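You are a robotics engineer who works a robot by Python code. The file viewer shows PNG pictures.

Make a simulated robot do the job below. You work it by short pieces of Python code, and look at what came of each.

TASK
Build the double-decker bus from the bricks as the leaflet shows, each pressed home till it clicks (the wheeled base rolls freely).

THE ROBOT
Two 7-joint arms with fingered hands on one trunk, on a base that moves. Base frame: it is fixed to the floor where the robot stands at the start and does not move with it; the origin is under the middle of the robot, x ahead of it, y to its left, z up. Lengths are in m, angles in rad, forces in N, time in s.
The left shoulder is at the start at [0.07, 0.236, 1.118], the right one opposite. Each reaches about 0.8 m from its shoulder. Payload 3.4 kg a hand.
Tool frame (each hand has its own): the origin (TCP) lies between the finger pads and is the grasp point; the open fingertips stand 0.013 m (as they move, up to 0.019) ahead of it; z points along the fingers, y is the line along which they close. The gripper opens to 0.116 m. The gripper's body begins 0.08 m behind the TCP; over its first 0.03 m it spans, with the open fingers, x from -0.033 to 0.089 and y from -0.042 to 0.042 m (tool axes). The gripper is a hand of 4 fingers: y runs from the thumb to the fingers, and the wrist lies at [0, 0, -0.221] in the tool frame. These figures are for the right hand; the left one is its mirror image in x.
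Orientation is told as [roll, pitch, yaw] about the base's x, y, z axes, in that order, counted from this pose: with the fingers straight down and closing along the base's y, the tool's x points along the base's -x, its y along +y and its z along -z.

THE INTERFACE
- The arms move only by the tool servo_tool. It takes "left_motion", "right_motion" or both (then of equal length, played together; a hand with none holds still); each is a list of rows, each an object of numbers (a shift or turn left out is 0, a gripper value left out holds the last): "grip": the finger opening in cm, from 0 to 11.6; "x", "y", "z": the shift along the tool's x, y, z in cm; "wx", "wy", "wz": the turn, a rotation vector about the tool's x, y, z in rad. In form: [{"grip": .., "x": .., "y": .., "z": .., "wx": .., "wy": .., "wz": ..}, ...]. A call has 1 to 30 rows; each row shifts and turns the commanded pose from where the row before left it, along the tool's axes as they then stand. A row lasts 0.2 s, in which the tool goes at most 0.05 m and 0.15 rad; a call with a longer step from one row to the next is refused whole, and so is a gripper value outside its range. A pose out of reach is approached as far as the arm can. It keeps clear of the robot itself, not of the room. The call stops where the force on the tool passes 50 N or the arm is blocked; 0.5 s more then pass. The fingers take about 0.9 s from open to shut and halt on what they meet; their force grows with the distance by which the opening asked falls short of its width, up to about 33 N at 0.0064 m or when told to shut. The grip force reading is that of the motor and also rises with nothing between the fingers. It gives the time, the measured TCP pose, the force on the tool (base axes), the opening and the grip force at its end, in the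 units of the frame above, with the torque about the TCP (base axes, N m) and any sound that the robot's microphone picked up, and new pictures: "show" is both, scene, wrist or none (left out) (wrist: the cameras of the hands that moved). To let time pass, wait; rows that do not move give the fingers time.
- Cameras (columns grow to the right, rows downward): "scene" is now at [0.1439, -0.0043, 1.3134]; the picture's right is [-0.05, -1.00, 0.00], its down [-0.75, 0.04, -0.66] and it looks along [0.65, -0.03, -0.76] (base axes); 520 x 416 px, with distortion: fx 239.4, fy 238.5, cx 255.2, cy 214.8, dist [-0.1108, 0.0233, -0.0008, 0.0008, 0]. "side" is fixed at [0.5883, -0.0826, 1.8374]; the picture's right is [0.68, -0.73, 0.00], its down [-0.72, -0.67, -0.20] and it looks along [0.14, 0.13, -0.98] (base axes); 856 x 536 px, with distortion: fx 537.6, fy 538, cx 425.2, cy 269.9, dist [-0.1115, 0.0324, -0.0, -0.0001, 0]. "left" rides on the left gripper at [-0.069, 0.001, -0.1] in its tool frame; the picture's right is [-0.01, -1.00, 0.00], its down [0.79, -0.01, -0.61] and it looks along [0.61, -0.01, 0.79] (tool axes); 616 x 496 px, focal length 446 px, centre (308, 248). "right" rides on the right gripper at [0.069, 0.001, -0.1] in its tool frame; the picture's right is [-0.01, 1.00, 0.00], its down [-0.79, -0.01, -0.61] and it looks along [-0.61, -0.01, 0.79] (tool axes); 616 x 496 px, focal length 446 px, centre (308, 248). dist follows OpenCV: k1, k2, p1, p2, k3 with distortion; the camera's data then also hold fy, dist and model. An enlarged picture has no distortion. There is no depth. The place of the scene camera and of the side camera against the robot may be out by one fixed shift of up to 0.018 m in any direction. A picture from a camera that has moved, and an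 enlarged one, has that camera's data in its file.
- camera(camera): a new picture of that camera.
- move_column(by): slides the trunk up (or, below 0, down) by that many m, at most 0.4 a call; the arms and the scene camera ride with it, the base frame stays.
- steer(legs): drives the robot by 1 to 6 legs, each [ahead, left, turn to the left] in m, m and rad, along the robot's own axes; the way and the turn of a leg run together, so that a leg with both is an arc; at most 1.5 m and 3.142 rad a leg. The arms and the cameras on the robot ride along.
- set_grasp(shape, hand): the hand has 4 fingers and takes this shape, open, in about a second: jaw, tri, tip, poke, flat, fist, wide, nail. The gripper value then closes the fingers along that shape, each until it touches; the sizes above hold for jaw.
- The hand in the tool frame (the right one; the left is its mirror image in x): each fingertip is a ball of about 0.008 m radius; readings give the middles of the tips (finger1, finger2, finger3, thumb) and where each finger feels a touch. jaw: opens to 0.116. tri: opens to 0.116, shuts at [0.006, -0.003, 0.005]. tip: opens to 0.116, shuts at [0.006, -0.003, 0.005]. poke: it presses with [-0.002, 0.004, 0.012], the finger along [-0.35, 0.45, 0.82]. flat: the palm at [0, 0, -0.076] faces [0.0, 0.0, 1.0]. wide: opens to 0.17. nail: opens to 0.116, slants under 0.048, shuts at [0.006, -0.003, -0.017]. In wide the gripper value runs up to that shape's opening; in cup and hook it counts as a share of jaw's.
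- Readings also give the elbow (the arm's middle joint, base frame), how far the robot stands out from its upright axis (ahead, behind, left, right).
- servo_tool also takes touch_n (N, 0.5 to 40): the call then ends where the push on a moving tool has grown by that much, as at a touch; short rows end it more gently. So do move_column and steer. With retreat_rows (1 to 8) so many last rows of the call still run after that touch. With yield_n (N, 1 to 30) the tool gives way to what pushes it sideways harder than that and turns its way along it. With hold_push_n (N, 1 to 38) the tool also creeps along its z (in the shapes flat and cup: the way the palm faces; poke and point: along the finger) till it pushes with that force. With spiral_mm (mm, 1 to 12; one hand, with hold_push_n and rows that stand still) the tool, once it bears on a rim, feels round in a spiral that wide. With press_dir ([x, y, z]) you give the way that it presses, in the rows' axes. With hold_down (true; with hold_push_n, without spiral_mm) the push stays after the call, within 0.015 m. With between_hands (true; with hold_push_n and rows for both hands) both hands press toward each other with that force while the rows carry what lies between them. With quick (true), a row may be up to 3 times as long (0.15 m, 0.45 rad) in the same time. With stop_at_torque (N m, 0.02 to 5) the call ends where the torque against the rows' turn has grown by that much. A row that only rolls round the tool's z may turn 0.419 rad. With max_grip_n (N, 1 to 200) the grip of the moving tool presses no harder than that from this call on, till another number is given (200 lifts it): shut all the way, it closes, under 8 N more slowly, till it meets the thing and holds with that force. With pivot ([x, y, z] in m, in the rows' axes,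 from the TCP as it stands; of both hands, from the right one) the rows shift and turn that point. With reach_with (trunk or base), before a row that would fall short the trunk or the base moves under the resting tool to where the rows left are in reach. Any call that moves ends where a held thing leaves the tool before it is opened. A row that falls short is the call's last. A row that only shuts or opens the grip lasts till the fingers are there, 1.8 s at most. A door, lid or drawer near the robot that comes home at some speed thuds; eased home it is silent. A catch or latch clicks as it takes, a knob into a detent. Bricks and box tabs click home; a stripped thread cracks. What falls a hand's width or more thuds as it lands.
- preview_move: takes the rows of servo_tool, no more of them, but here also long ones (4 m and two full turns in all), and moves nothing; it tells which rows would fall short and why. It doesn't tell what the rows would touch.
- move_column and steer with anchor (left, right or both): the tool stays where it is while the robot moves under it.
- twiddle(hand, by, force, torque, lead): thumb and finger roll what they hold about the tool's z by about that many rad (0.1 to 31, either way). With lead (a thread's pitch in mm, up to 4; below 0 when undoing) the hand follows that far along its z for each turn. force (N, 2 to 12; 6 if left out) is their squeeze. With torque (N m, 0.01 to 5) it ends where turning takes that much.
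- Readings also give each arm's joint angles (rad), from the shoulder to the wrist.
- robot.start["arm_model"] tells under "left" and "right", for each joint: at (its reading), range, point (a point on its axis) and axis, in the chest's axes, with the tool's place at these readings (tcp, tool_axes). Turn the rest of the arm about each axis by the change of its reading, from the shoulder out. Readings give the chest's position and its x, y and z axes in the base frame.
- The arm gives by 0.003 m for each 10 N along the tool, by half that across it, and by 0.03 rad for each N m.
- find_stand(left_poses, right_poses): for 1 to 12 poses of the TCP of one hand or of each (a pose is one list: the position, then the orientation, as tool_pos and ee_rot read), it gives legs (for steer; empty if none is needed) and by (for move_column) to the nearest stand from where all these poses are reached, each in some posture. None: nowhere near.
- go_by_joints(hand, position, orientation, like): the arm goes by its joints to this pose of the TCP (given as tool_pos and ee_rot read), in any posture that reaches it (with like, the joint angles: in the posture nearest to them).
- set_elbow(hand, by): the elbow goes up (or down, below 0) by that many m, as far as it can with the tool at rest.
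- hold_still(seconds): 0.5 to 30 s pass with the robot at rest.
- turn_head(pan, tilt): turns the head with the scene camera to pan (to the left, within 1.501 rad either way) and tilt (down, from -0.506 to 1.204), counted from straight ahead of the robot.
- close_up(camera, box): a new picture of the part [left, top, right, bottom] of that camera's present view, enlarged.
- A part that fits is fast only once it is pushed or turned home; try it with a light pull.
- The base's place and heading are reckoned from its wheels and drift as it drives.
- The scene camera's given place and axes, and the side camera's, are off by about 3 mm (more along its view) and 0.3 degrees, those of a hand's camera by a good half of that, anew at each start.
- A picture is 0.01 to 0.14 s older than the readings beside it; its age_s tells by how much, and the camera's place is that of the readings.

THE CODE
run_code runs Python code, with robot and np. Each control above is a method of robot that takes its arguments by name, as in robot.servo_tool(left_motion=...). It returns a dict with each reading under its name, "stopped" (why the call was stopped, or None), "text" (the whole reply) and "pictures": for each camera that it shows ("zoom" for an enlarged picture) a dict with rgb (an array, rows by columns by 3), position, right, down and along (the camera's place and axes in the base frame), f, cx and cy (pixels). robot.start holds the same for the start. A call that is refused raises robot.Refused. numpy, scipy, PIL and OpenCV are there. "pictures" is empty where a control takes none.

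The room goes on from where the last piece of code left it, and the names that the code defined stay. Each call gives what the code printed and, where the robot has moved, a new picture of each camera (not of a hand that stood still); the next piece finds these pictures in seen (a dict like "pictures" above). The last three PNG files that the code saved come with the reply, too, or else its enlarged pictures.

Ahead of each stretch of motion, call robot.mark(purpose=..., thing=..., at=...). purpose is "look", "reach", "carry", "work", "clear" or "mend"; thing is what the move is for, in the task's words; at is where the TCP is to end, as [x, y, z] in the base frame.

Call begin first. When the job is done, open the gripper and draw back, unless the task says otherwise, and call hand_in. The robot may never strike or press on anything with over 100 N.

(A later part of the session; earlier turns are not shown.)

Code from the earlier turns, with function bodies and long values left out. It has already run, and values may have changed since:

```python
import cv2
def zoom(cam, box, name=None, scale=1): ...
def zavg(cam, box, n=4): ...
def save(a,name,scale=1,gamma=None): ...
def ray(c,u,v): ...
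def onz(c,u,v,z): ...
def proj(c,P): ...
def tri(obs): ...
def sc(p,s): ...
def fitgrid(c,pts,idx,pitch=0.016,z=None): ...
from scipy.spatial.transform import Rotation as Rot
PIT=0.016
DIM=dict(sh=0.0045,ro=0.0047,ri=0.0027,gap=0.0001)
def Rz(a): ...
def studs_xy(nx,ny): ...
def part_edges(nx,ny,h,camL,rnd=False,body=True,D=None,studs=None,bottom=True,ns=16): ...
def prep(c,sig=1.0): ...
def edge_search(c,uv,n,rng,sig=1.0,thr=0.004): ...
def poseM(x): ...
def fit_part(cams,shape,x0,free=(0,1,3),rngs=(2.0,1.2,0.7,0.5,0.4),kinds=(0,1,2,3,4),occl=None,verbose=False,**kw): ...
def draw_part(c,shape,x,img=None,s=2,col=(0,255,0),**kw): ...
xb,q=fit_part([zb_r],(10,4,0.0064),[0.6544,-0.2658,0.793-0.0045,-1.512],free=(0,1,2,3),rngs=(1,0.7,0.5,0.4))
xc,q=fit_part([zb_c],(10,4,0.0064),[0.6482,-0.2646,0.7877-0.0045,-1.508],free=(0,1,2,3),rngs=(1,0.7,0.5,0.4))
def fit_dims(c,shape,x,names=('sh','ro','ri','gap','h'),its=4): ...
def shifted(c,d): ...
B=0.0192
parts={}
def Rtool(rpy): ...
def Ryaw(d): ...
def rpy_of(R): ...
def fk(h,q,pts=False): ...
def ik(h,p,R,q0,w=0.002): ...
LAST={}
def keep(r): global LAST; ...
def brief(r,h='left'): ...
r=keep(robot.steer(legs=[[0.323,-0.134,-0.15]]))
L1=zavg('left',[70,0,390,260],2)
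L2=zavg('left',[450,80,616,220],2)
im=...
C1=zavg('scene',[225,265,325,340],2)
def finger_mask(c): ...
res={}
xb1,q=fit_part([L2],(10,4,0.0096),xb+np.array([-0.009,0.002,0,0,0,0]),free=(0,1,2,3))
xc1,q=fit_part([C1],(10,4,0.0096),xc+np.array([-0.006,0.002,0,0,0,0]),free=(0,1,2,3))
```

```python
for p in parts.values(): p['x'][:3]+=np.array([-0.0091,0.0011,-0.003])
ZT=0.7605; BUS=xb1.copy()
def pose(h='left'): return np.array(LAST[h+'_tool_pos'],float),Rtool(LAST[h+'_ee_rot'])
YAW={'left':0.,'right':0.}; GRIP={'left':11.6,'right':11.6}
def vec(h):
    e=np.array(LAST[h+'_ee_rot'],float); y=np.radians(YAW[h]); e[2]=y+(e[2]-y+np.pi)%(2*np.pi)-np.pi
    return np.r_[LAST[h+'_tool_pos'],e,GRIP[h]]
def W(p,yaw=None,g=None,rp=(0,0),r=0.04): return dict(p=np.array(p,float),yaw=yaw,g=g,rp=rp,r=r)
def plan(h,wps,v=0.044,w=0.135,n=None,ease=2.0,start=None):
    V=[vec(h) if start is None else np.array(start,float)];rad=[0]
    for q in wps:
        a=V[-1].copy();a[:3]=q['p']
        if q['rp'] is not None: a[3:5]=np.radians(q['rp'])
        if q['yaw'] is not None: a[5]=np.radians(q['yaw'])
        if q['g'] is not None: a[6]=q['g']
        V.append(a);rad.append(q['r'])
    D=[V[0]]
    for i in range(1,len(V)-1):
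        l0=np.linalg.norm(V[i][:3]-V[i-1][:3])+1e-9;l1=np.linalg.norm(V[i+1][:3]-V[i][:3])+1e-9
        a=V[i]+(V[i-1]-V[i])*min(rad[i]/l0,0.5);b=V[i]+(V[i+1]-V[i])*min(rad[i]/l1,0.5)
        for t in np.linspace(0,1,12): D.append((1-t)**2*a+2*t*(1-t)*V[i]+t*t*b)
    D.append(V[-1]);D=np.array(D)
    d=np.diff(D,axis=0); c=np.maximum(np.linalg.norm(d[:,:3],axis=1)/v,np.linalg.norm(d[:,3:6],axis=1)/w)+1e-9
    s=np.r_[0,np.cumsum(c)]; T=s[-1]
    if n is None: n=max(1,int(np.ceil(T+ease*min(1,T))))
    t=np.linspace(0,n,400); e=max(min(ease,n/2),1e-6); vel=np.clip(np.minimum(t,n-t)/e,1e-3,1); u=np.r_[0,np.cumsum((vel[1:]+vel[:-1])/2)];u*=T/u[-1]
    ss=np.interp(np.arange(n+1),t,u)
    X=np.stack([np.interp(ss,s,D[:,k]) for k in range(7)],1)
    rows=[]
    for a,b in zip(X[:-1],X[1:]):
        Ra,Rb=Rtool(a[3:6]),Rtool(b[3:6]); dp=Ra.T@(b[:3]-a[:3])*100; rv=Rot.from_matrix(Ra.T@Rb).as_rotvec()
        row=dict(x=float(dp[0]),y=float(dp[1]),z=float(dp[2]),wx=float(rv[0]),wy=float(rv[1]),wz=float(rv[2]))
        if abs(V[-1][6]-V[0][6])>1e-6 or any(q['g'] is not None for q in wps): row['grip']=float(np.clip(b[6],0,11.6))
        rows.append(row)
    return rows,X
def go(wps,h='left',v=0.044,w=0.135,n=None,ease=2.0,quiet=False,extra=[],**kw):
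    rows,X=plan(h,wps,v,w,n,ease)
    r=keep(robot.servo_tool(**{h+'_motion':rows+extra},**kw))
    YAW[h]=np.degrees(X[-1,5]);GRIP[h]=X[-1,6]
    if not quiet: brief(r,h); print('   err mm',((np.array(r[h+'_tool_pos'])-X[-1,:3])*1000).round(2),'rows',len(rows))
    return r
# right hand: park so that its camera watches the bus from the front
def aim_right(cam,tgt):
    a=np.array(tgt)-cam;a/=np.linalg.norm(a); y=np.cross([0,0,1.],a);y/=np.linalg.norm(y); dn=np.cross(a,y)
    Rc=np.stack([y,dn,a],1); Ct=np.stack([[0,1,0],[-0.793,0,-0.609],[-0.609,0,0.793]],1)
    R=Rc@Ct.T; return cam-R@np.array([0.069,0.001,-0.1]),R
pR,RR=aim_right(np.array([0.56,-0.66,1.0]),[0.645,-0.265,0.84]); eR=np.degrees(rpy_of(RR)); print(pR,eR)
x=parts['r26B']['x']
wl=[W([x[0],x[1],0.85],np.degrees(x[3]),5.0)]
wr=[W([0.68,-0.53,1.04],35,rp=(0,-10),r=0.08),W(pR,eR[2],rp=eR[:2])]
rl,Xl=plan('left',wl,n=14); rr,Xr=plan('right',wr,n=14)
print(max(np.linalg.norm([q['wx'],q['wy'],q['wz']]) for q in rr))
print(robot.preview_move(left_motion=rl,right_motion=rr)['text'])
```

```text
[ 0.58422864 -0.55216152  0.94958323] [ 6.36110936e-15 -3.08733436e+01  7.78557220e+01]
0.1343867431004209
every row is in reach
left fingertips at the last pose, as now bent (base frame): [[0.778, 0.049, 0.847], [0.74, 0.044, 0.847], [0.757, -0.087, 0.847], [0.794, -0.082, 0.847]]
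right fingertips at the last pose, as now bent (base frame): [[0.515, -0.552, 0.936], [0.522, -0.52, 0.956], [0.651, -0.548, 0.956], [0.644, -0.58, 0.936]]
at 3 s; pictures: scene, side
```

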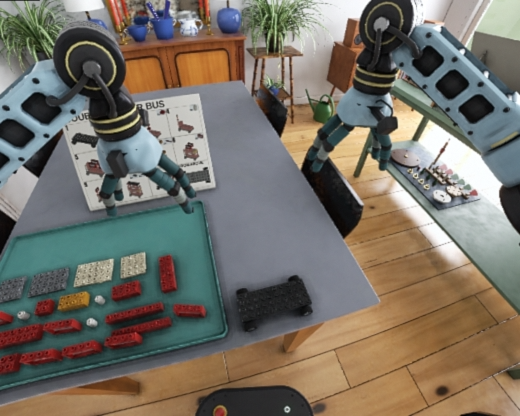

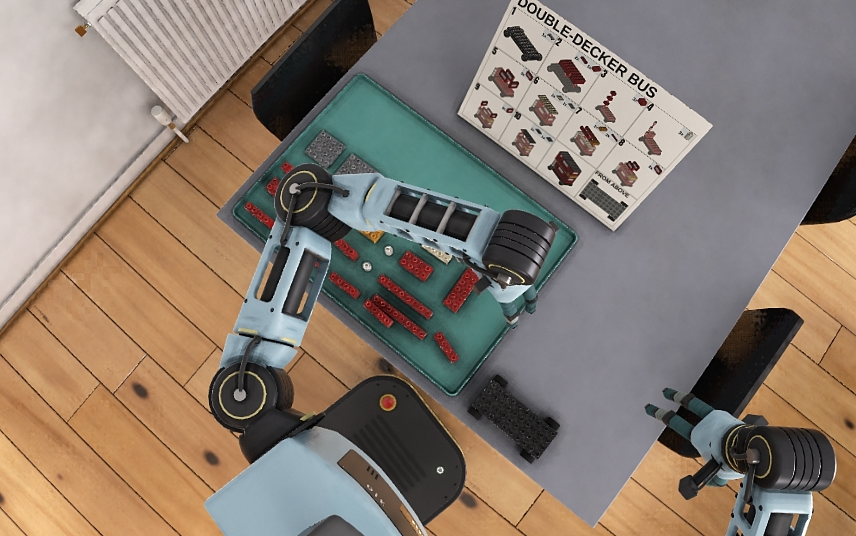

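```python
wl=[W([x[0],x[1],0.822],np.degrees(x[3]),4.8)]
rl,Xl=plan('left',wl,n=14)
robot.mark(purpose='reach',thing='red 2x6 brick',at=[float(x[0]),float(x[1]),0.785])
r=keep(robot.servo_tool(left_motion=rl,right_motion=rr))
YAW['left']=np.degrees(Xl[-1,5]);GRIP['left']=4.8;YAW['right']=eR[2]
print(r['text']); print(Xl[-1],Xr[-1])
```

```text
time: 7.0
left_tool_pos: [0.7689, -0.0195, 0.8248]
left_ee_rot: [0.003, -0.005, 0.121]
left_ft_force: [-0.2, 0.1, 0.1]
left_moment: [-0.05, 0.04, -0.01]
left_gripper_width: 0.0479
left_grasp_force: 0.0
left_shape: jaw
left_fingertips: [[-0.0197, 0.0322, 0.0055], [0.0199, 0.0327, 0.004], [0.019, -0.031, 0.0048], [-0.0189, -0.0323, 0.0048]]
left_joint angles: [1.344, 0.963, -1.532, 1.963, -1.754, 1.484, -0.293]
left_elbow: [0.6195, 0.2473, 1.076]
right_tool_pos: [0.5825, -0.5517, 0.9507]
right_ee_rot: [-0.003, -0.538, 1.361]
right_ft_force: [0.8, 0.4, 0.8]
right_moment: [0.01, -0.01, 0.02]
right_gripper_width: 0.1157
right_grasp_force: 0.0
right_shape: jaw
right_fingertips: [[0.0191, 0.0656, 0.0047], [-0.0192, 0.066, 0.0047], [-0.0193, -0.0665, 0.0043], [0.0188, -0.0656, 0.0043]]
right_joint angles: [1.477, 1.857, -1.415, 2.094, -1.0, 1.452, 0.278]
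right_elbow: [0.2525, -0.6575, 1.1261]
left joints allow a turn about the tool's z of: [2.618, -3.316]
right joints allow a turn about the tool's z of: [2.793, -3.316]
trunk travel left (down, up): [-0.625, 0.315]
robot x, y, heading: [0.3099, -0.1594, -0.15]
stands out: [0.528, 0.263, 0.508, 0.566]
chest position: [0.3095, -0.156, 1.1185]
chest axes: [[0.9884, -0.1516, -0.0018], [0.1516, 0.9884, 0.0006], [0.0017, -0.0009, 1.0]]
head pan, tilt: [-0.047, 0.853]
[ 0.76713767 -0.02037156  0.822       0.          0.          0.12526668
  4.8       ] [ 5.84228639e-01 -5.52161524e-01  9.49583231e-01  1.11022302e-16
 -5.38841497e-01  1.35883869e+00  1.16000000e+01]
at 7 s; pictures: scene, right, left, side
```

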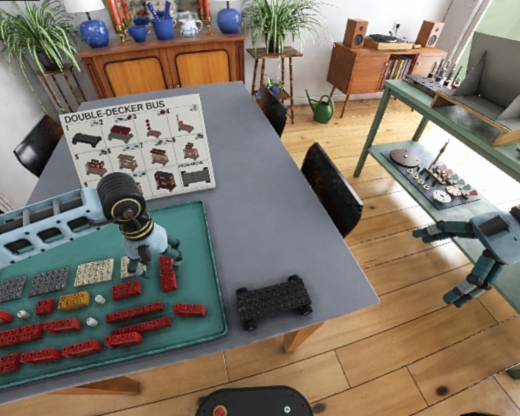

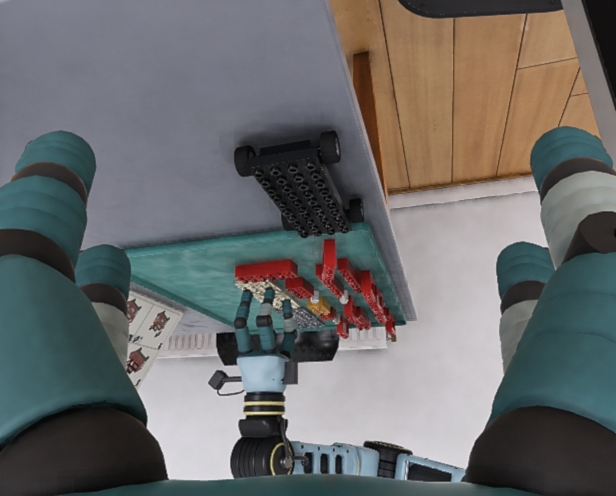

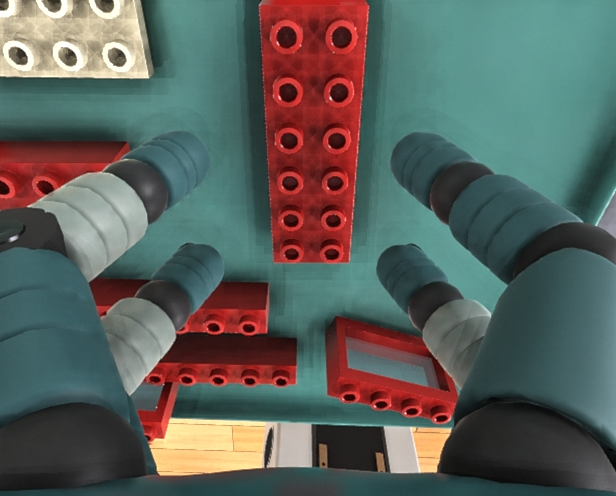

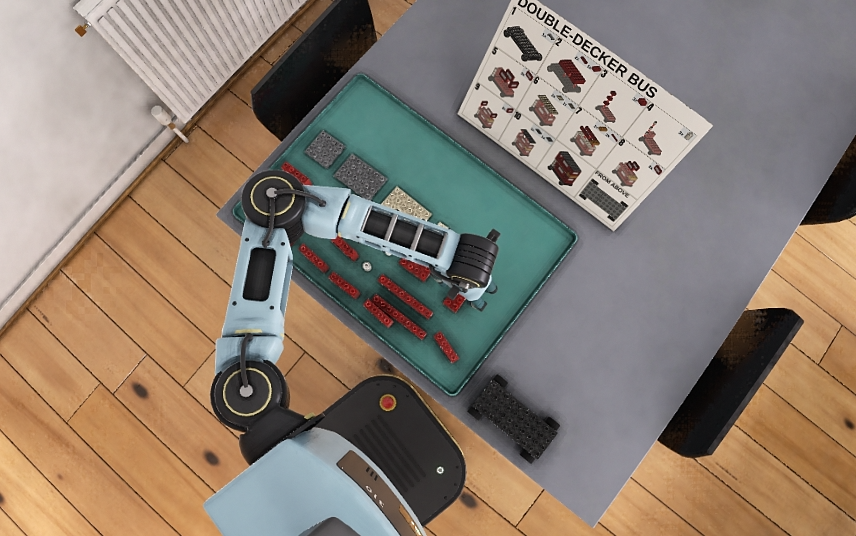

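```python
def lpic(box=None,n=1):
    if box is None:
        cs=[robot.camera(camera='left')['pictures']['left'] for _ in range(n)]
        c=dict(cs[0]); c['rgb']=np.mean([q['rgb'].astype(float) for q in cs],0).round().astype(np.uint8)
    else: c=zavg('left',box,n)
    c['tp'],c['tR']=pose('left'); return c
A1=lpic(None,2); A1z=lpic([150,0,480,270],2)
p=parts['r26B']
for c in (A1,A1z):
    x,q=fit_part([c],p['shape'],p['x'],free=(0,1,2,3),rngs=(2.5,1.5,1,0.6,0.4));print(x.round(4),q)
    x6,q=fit_part([c],p['shape'],x,free=range(6),rngs=(0.6,0.4));print(x6.round(4),q)
print(p['x'].round(4))
print(fit_dims(A1z,p['shape'],x))
save(draw_part(A1z,p['shape'],x),'a.png')
print('cam in tool',A1['tR'].T@(A1['position']-A1['tp']),[ (A1['tR'].T@A1[k]).round(4) for k in ('right','down','along')])
zr=zavg('right',[200,250,330,400],2); save(zr['rgb'][::-1,::-1],'b.png',2,0.7)
zs=zavg('scene',[110,215,200,300],2); save(zs,'c.png',2,0.7)
```

```text
[ 0.7676 -0.0212  0.7799  0.1242  0.      0.    ] {'n': 544, 'inl': 0.72, 'med': 0.105}
[ 7.678e-01 -2.120e-02  7.803e-01  1.243e-01  6.000e-04 -6.700e-03] {'n': 541, 'inl': 0.73, 'med': 0.1}
[ 0.7676 -0.0213  0.78    0.1253  0.      0.    ] {'n': 550, 'inl': 0.8, 'med': 0.097}
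[ 0.7679 -0.0212  0.7807  0.126   0.0038 -0.0105] {'n': 547, 'inl': 0.83, 'med': 0.092}
[ 0.7671 -0.0204  0.7797  0.1253  0.      0.    ]
(array([ 0.7675, -0.0212,  0.7792,  0.1254]), {'sh': np.float64(5.12), 'ro': np.float64(4.64), 'ri': np.float64(2.9), 'gap': np.float64(-0.03), 'h': np.float64(19.2)}, np.float64(0.045583861041326515))
cam in tool [-0.06809933  0.00034032 -0.09986018] [array([-0.0073, -1.    ,  0.    ]), array([ 0.7952, -0.0058, -0.6062]), array([ 0.6062, -0.0045,  0.7953])]
at 7 s; pictures: a.png, b.png, c.png
```

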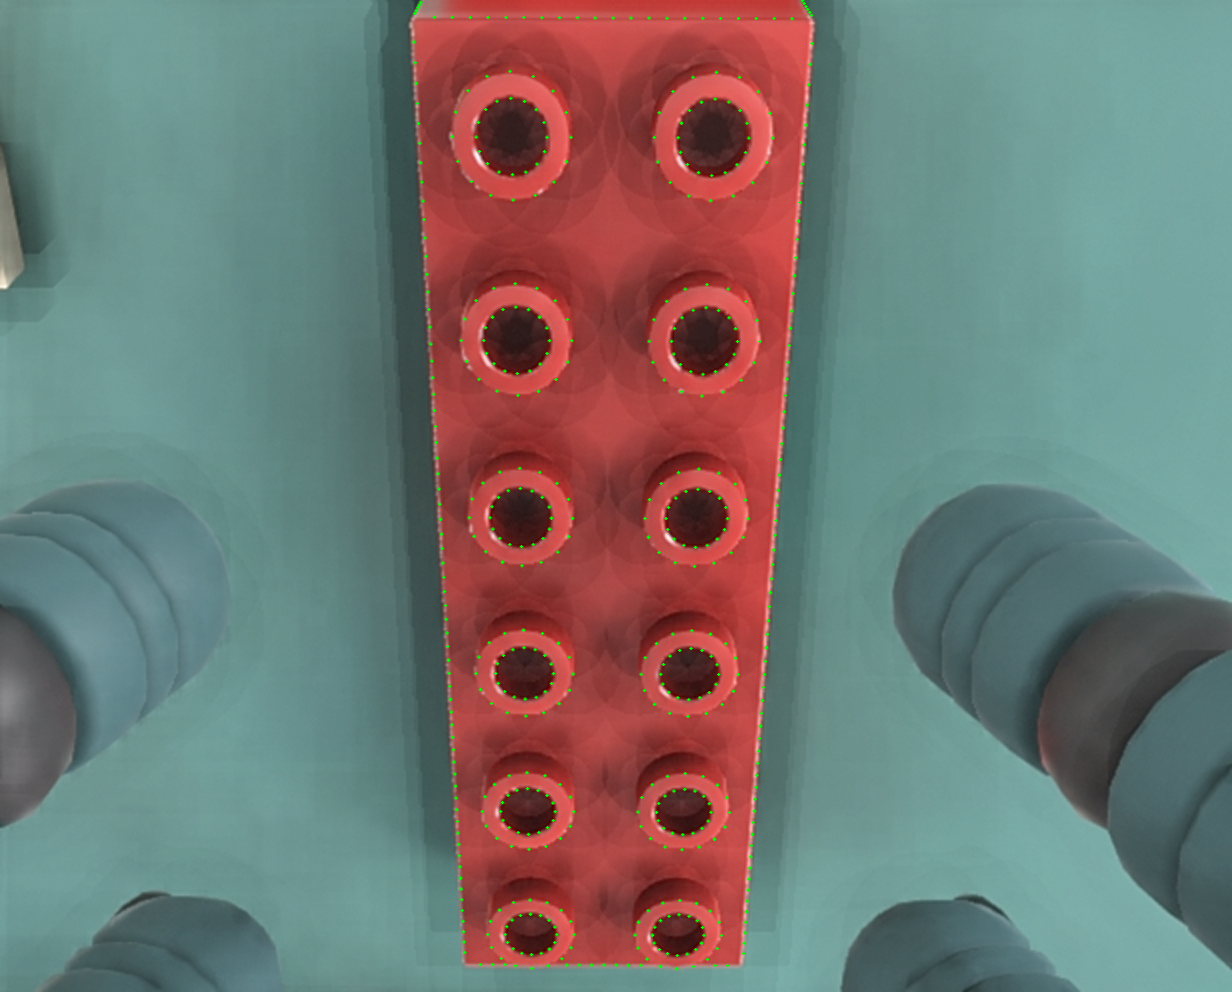

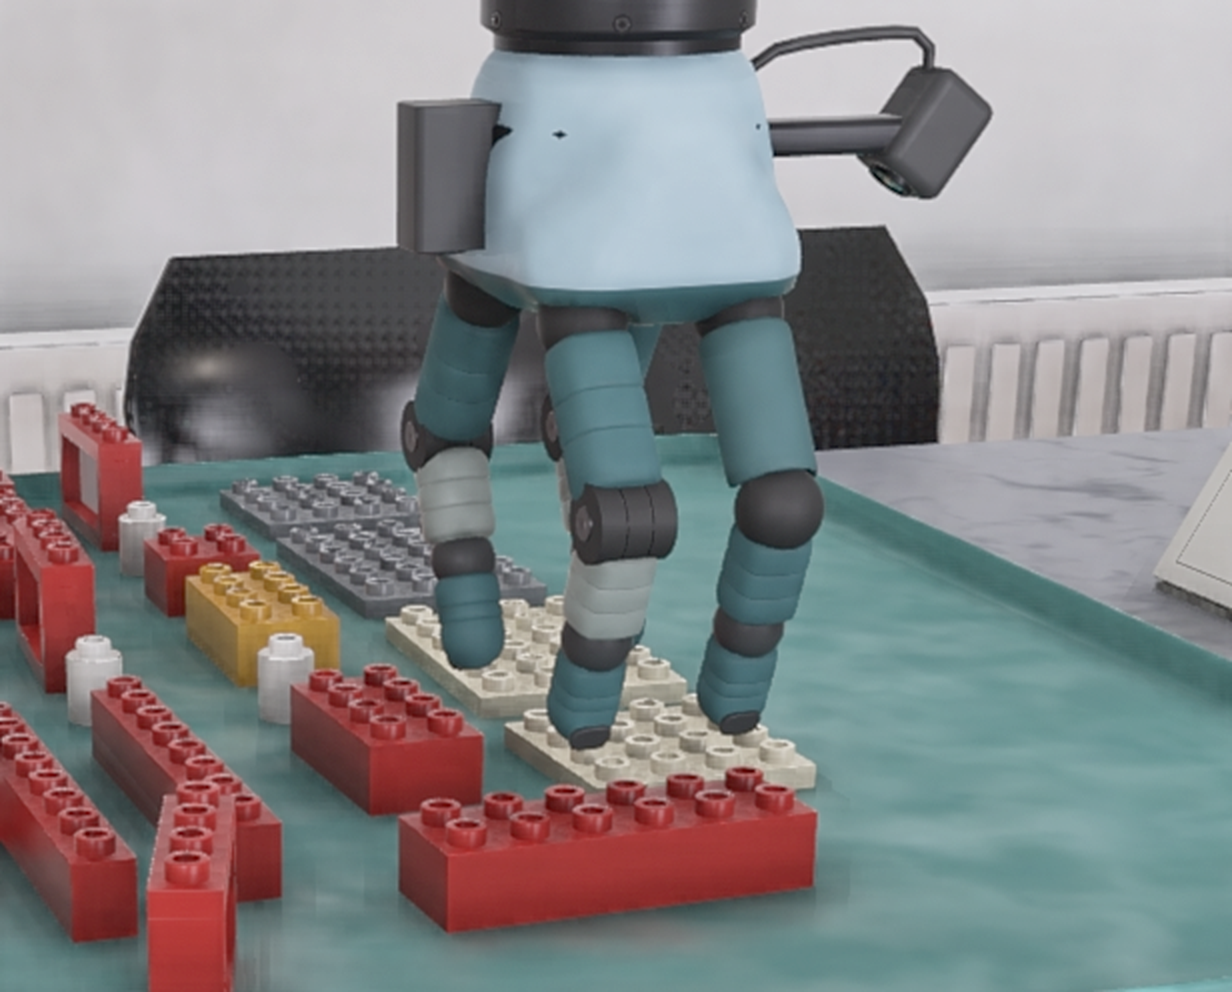

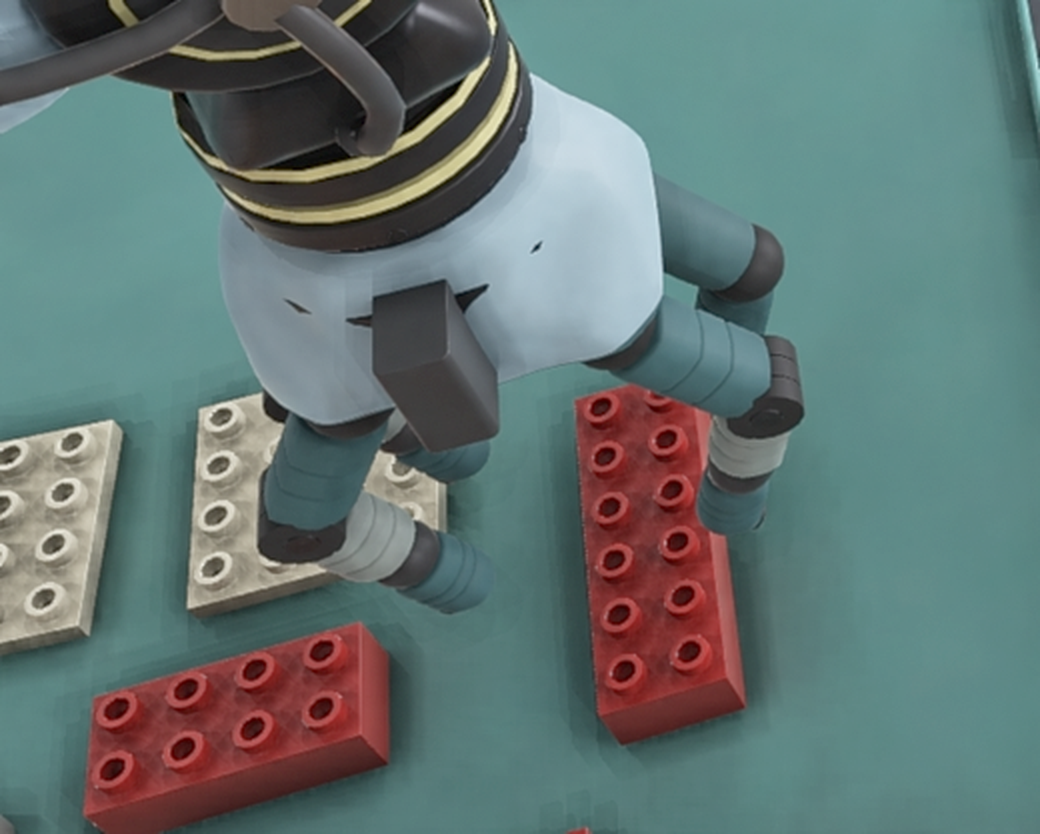

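```python
DIM.update(sh=0.0046,ro=0.00467,ri=0.00285,gap=0.0001)
def toolcam(c,off=(0,0,0)):
    # the same picture with the camera given in the tool frame
    d=dict(c); d['position']=np.array([-0.069,0.001,-0.1])+np.array(off)
    a=np.array([0.6075,-0.0060,0.7943]);a/=np.linalg.norm(a); rr=np.array([-0.0093,-1,0.0]);rr-=a*(a@rr);rr/=np.linalg.norm(rr)
    d['along']=a;d['right']=rr;d['down']=np.cross(a,rr); return d
def ball_sil(c,p,r,n=72):
    d=p-c['position'];L=np.linalg.norm(d);d=d/L; e1=np.cross(d,c['down']);e1/=np.linalg.norm(e1);e2=np.cross(d,e1)
    a=np.arange(n)*2*np.pi/n; return p-d*r*r/L+r*np.sqrt(1-r*r/L/L)*(np.outer(np.cos(a),e1)+np.outer(np.sin(a),e2))
Az=lpic([120,110,480,340],3)
def tips_img(c,tips,off,s=2):
    tc=toolcam(c,off); im=cv2.resize((255*(c['rgb']/255.)**0.8).astype(np.uint8),None,fx=s,fy=s,interpolation=cv2.INTER_CUBIC)
    for t in tips:
        for u,v in (proj(tc,ball_sil(tc,np.array(t),0.008))+.5)*s-.5: cv2.circle(im,(int(u*4),int(v*4)),4,(255,255,0),-1,cv2.LINE_AA,2)
    return im
tips=[[-0.019,0.032,0.005],[0.019,0.032,0.005],[0.019,-0.032,0.005],[-0.019,-0.032,0.005]]
save(tips_img(Az,tips,(0,-0.0027,0)),'a.png')
print(robot.camera(camera='left').keys())
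```

```text
dict_keys(['stopped', 'text', 'taken', 'pictures'])
at 7 s; pictures: a.png
```

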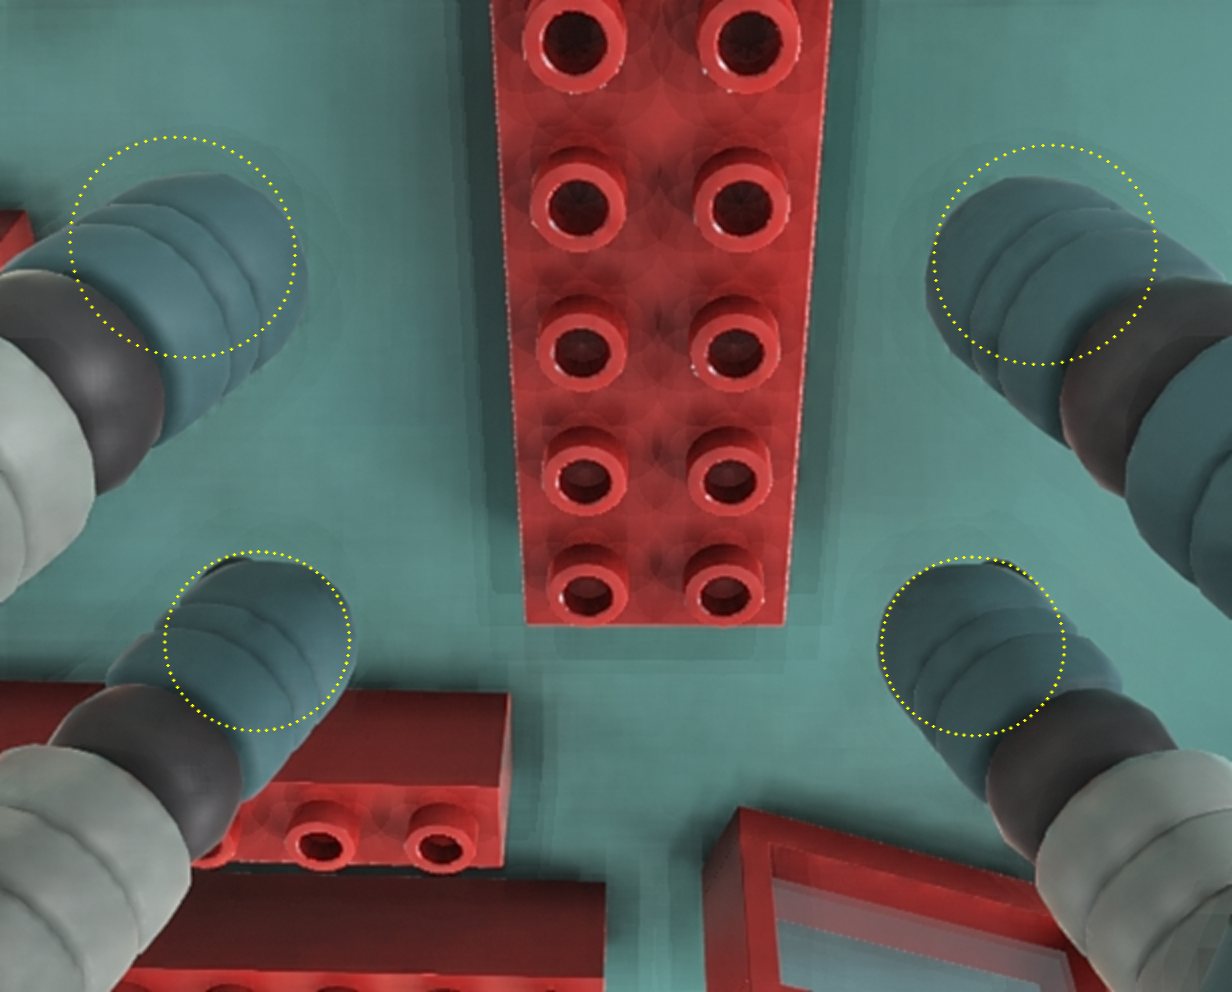

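```python
OFF=np.array([-0.001,-0.0027,0.0])
_t=toolcam({}); CT=np.stack([_t['right'],_t['down'],_t['along']],1); CP=np.array([-0.069,0.001,-0.1])
def cam_tool_pose(c):
    Rc=np.stack([c['right'],c['down'],c['along']],1); U,_,Vt=np.linalg.svd(Rc@CT.T); R=U@Vt
    return np.array(c.get('pos0',c['position']))-R@CP,R
def fix(c):
    c=dict(c); c.setdefault('pos0',np.array(c['position'])); p,R=cam_tool_pose(c)
    c['position']=c['pos0']+R@OFF; return c
LOG=[]
def look(box=None,n=1):
    c=fix(lpic(box,n)); LOG.append(c); return c
x,q=fit_part([fix(A1z)],p['shape'],p['x']+np.array([0.001,-0.003,0,0,0,0]),free=(0,1,2,3));print(x,q)
for k,pp in parts.items(): pp['x'][:2]+=np.array([0.0014,-0.003])
BUS[:2]+=np.array([0.0014,-0.003])
parts['r26B']['x']=x.copy()
r=go([W([x[0],x[1],x[2]+0.0015],np.degrees(x[3]),4.2)],v=0.015)
print(r['left_fingertips'])
A2=look(); print(cam_tool_pose(A2)[0])
x2,q=fit_part([A2],p['shape'],x,free=(0,1,2,3));print(x2,q)
```

```text
[ 0.76893611 -0.02380328  0.77987033  0.12567408  0.          0.        ] {'n': 549, 'inl': 0.86, 'med': 0.062}
t 8.4 p [ 0.7661 -0.0231  0.7817] rpy [-0.06 -0.06  7.33] F [-0.3, 0.2, 0.1] M [0.03, -0.01, -0.03] w 0.0427 g 0.1 | None ["left joints allow a turn about the tool's z of: [2.618, -3.316]"]
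   err mm [-2.84  0.7   0.33] rows 5
[[-0.019, 0.0291, 0.0039], [0.0196, 0.0288, 0.005], [0.0194, -0.0291, 0.0042], [-0.0194, -0.0287, 0.0039]]
[ 0.76645013 -0.02442064  0.78166245]
[ 0.7680578  -0.02431699  0.78036988  0.12657869  0.          0.        ] {'n': 579, 'inl': 0.8, 'med': 0.086}
at 8 s; pictures: scene, left, side
```

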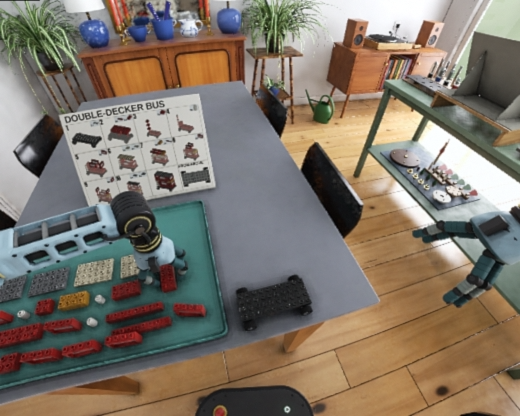

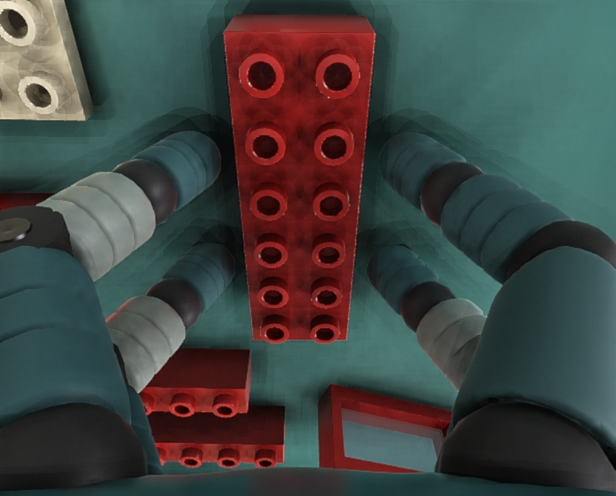

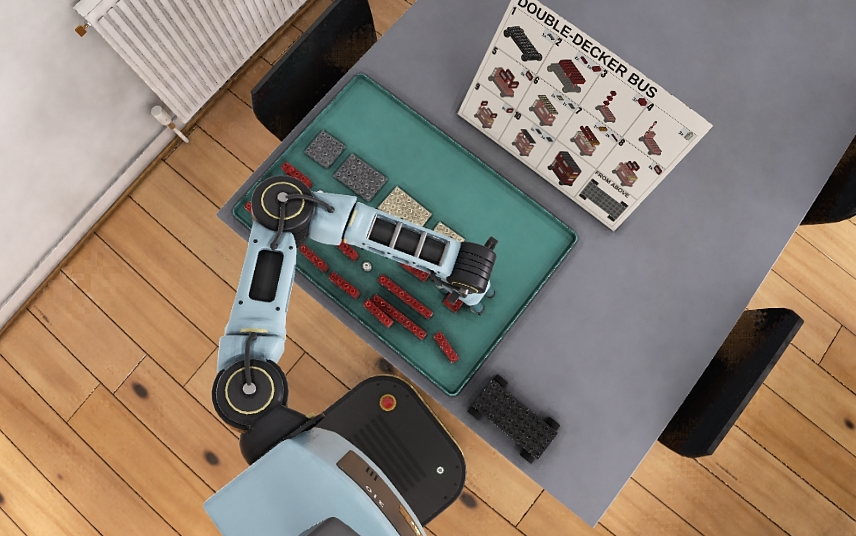

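```python
def grip(g,h='left',**kw):
    r=keep(robot.servo_tool(**{h+'_motion':[dict(grip=float(g))]},**kw)); GRIP[h]=g; brief(r,h); print('   tips',r[h+'_fingertips']); return r
def in_tool(c,x):
    p,R=cam_tool_pose(c); Rb,t=poseM(x); return R.T@(t-p),R.T@Rb
def from_tool(c,rel):
    p,R=cam_tool_pose(c); t=p+R@rel[0]; Rb=R@rel[1]
    yaw=np.arctan2(Rb[1,0],Rb[0,0]); rv=Rot.from_matrix(Rb@Rz(yaw).T).as_rotvec()
    return np.r_[t,yaw+rv[2],rv[0],rv[1]]
def showx(n,x,q=None): print(n,(x[:3]*1000).round(2),'yaw %.2f tilt %.2f %.2f'%tuple(np.degrees(x[3:6])),q or '')
r=grip(2.2)
A3=look(n=2)
x3,q=fit_part([A3],p['shape'],x2,free=range(6));showx('held',x3,q)
HELD=in_tool(A3,x3);print(HELD[0]*1000)
save(draw_part(A3,p['shape'],x3),'a.png')
```

```text
t 9.4 p [ 0.7681 -0.0231  0.7849] rpy [-0.11 -0.11  7.33] F [0.6, -0.9, 2.4] M [0.06, -0.04, -0.02] w 0.0249 g 26.4 | None ['left_mean force: [-0.41, -0.24, 2.87]', 'left_touch: [[-0.0188, 0.017, 0.0047], [0.0192, 0.0173, 0.0041], [0.0192, -0.015, 0.0041], [-0.0193, -0.0147, 0.0043]]', "left joints allow a turn about the tool's z of: [2.618, -3.316]"]
   tips [[-0.0194, 0.0206, 0.0045], [0.019, 0.0208, 0.0046], [0.0202, -0.019, 0.0037], [-0.0194, -0.0189, 0.0031]]
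held [768.4  -23.09 779.13] yaw 7.42 tilt 0.22 0.37 {'n': 570, 'inl': 0.83, 'med': 0.074}
[-1.64638624  0.80257906  4.29615081]
at 9 s; pictures: scene, left, side, a.png
```

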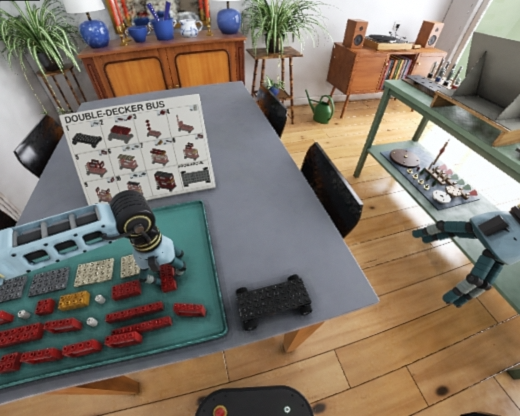

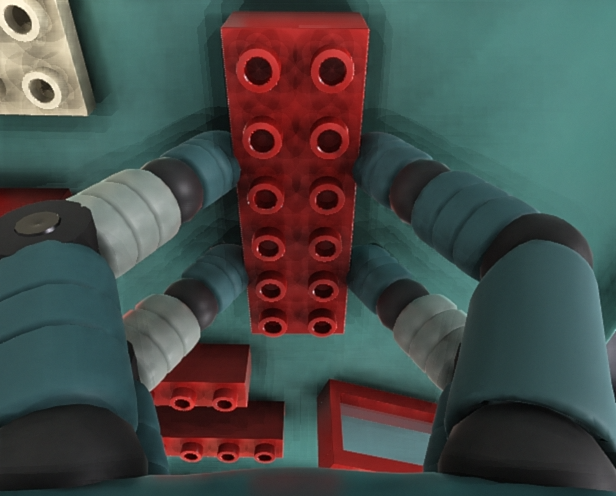

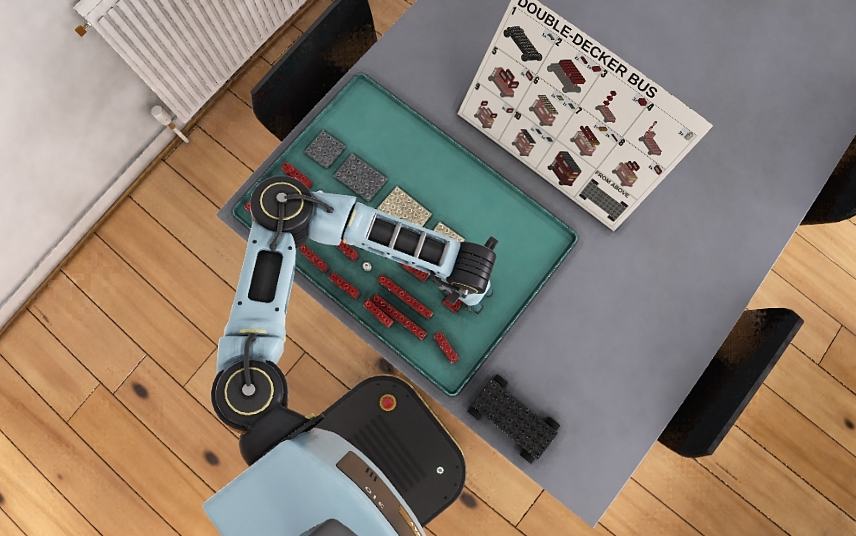

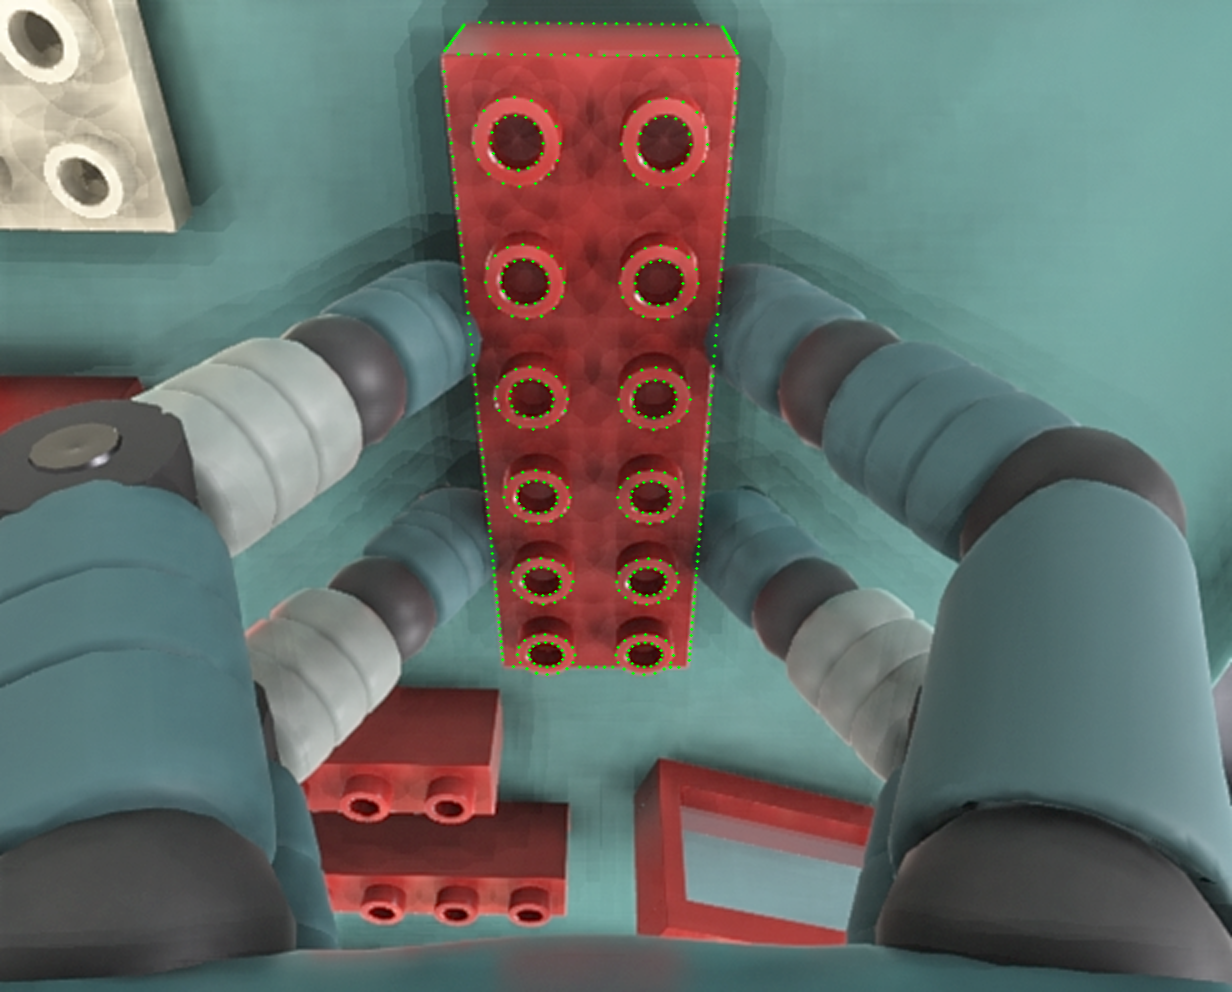

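```python
def cell(i,j,zt):
    R,t=poseM(BUS); return np.r_[t+R@np.array([(i-4.5)*PIT,(j-1.5)*PIT,zt]),BUS[3],0,0]
tgt=cell(4.5,2.5,B)
robot.mark(purpose='carry',thing='red 2x6 brick',at=[float(v) for v in tgt[:3]])
p0,_=pose()
r=go([W(p0+[0,0,0.014])],v=0.012)
A4=look(n=2)
x4,q=fit_part([A4],p['shape'],from_tool(A4,HELD),free=range(6));showx('held',x4,q)
H2=in_tool(A4,x4);print(H2[0]*1000,Rot.from_matrix(H2[1]@HELD[1].T).as_rotvec(degrees=True))
print(r['left_fingertips'],cam_tool_pose(A4)[0])
zr=zavg('right',[225,255,315,330],2); save(zr['rgb'][::-1,::-1],'b.png',2,0.7)
```

```text
t 10.8 p [ 0.7677 -0.0241  0.7954] rpy [-0.06 -0.06  7.33] F [0.8, 0.2, 0.6] M [-0.02, -0.01, 0.0] w 0.0237 g 9.4 | None ['left_touch: [[-0.0188, 0.0168, 0.0044], [0.0187, 0.0175, 0.004], [0.019, -0.0155, 0.0042], [-0.0191, -0.0142, 0.0046]]', "left joints allow a turn about the tool's z of: [2.618, -3.316]"]
   err mm [-0.4 -1.  -3.5] rows 4
held [768.17 -23.48 791.3 ] yaw 7.55 tilt 0.02 0.44 {'n': 556, 'inl': 0.81, 'med': 0.075}
[-1.64214648  0.86129698  3.97644393] [ 0.12265929 -0.03465987 -0.11796534]
[[-0.0194, 0.0193, 0.0043], [0.0191, 0.0193, 0.0034], [0.0184, -0.0165, 0.0048], [-0.0195, -0.0172, 0.0038]] [ 0.76664588 -0.02454296  0.79527744]
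at 11 s; pictures: scene, left, side, b.png
```

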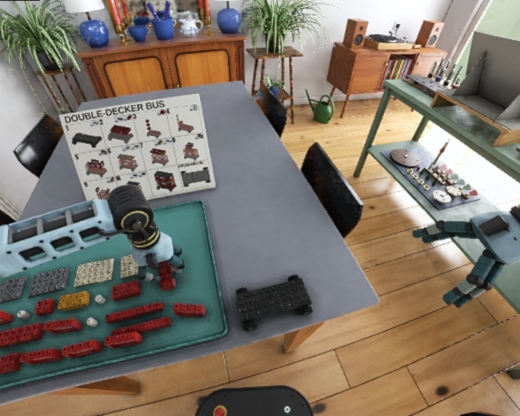

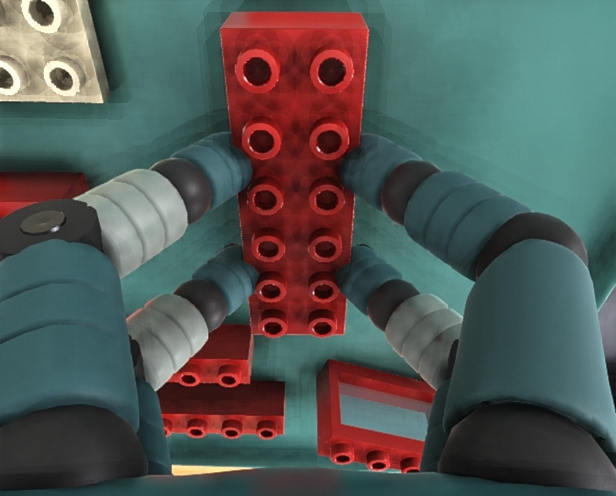

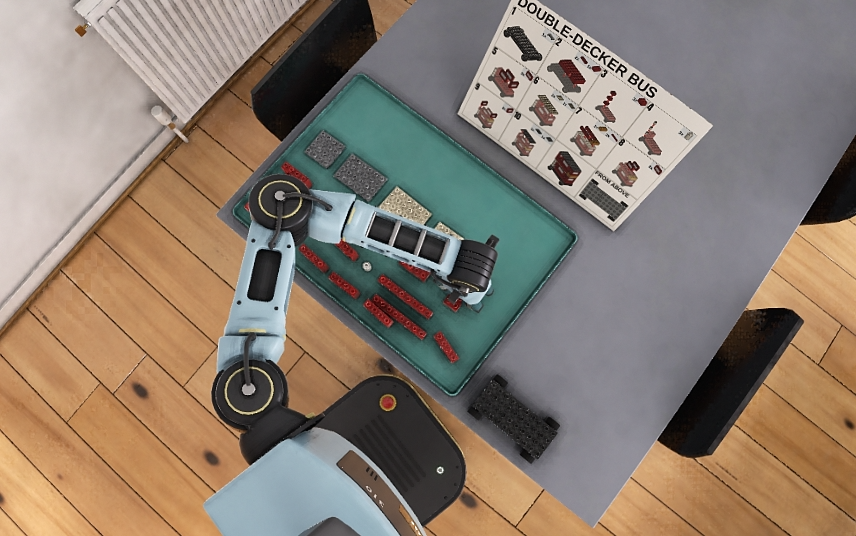

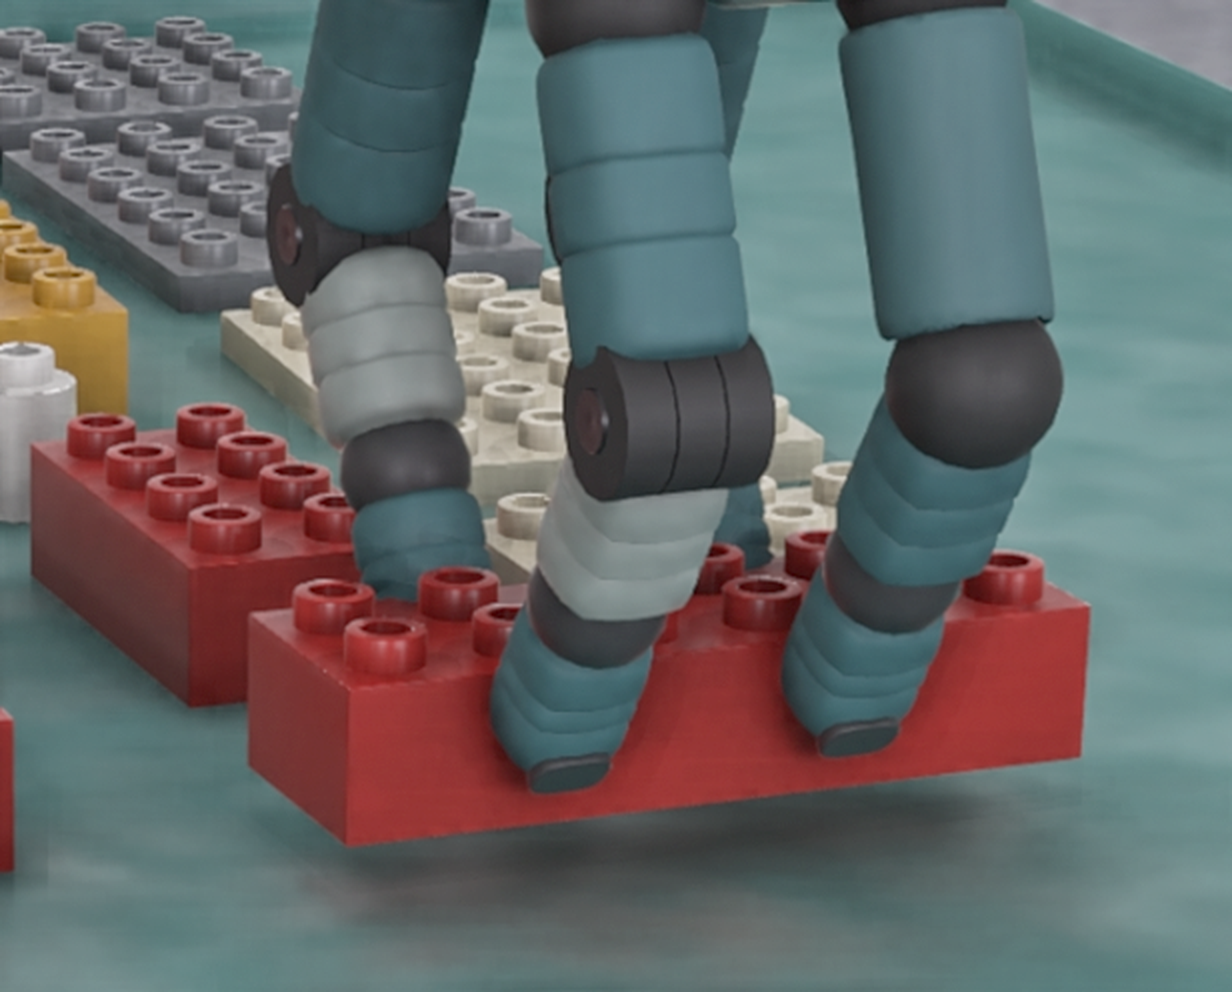

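```python
HELD=H2
def tool_for(rel,x,yaw_hint,sym=180,level=True):
    best=None
    for k in range(360//sym):
        y=np.array(x,float).copy(); y[3]+=np.radians(sym*k); Rb,t=poseM(y); R=Rb@rel[1].T; e=np.degrees(rpy_of(R))
        e[2]=yaw_hint+(e[2]-yaw_hint+180)%360-180
        if best is None or abs(e[2]-yaw_hint)<abs(best[1][2]-yaw_hint):
            if not level: e[:2]=0; R=Ryaw(e[2])
            best=(t-R@rel[0],e,y)
    return best
def up(x,dz): y=np.array(x,float).copy(); y[2]+=dz; return y
pt,e,TG=tool_for(HELD,up(tgt,0.0115),93,level=False); print(pt,e)
p0,_=pose()
r=go([W(p0+[0,0,0.05],r=0.03),W([pt[0],pt[1],0.85],e[2],r=0.03),W(pt,e[2])])
A5=look(n=2)
x5,q=fit_part([A5],p['shape'],from_tool(A5,HELD),free=range(6));showx('held',x5,q)
print(in_tool(A5,x5)[0]*1000)
im=draw_part(A5,p['shape'],x5); save(draw_part(A5,(10,4,0.0096),BUS,im,col=(255,255,0)),'a.png')
```

```text
[ 0.66370501 -0.26807974  0.82142916] [ 0.          0.         93.26970656]
t 14.3 p [ 0.6652 -0.2696  0.8221] rpy [ 0.29  0.11 93.45] F [-0.5, 0.2, -0.2] M [0.02, -0.03, 0.0] w 0.0238 g 9.4 | None ['left_touch: [[-0.0195, 0.0166, 0.0039], [0.0186, 0.0171, 0.0039], [0.0192, -0.0145, 0.0038], [-0.0196, -0.0147, 0.0036]]', "left joints allow a turn about the tool's z of: [4.712, -1.396]"]
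   err mm [ 1.49 -1.52  0.67] rows 15
held [ 663.06 -267.4   817.62] yaw 93.91 tilt -0.61 0.35 {'n': 549, 'inl': 0.82, 'med': 0.083}
[-1.72898436  1.06486652  3.86287128]
at 14 s; pictures: scene, left, side, a.png
```

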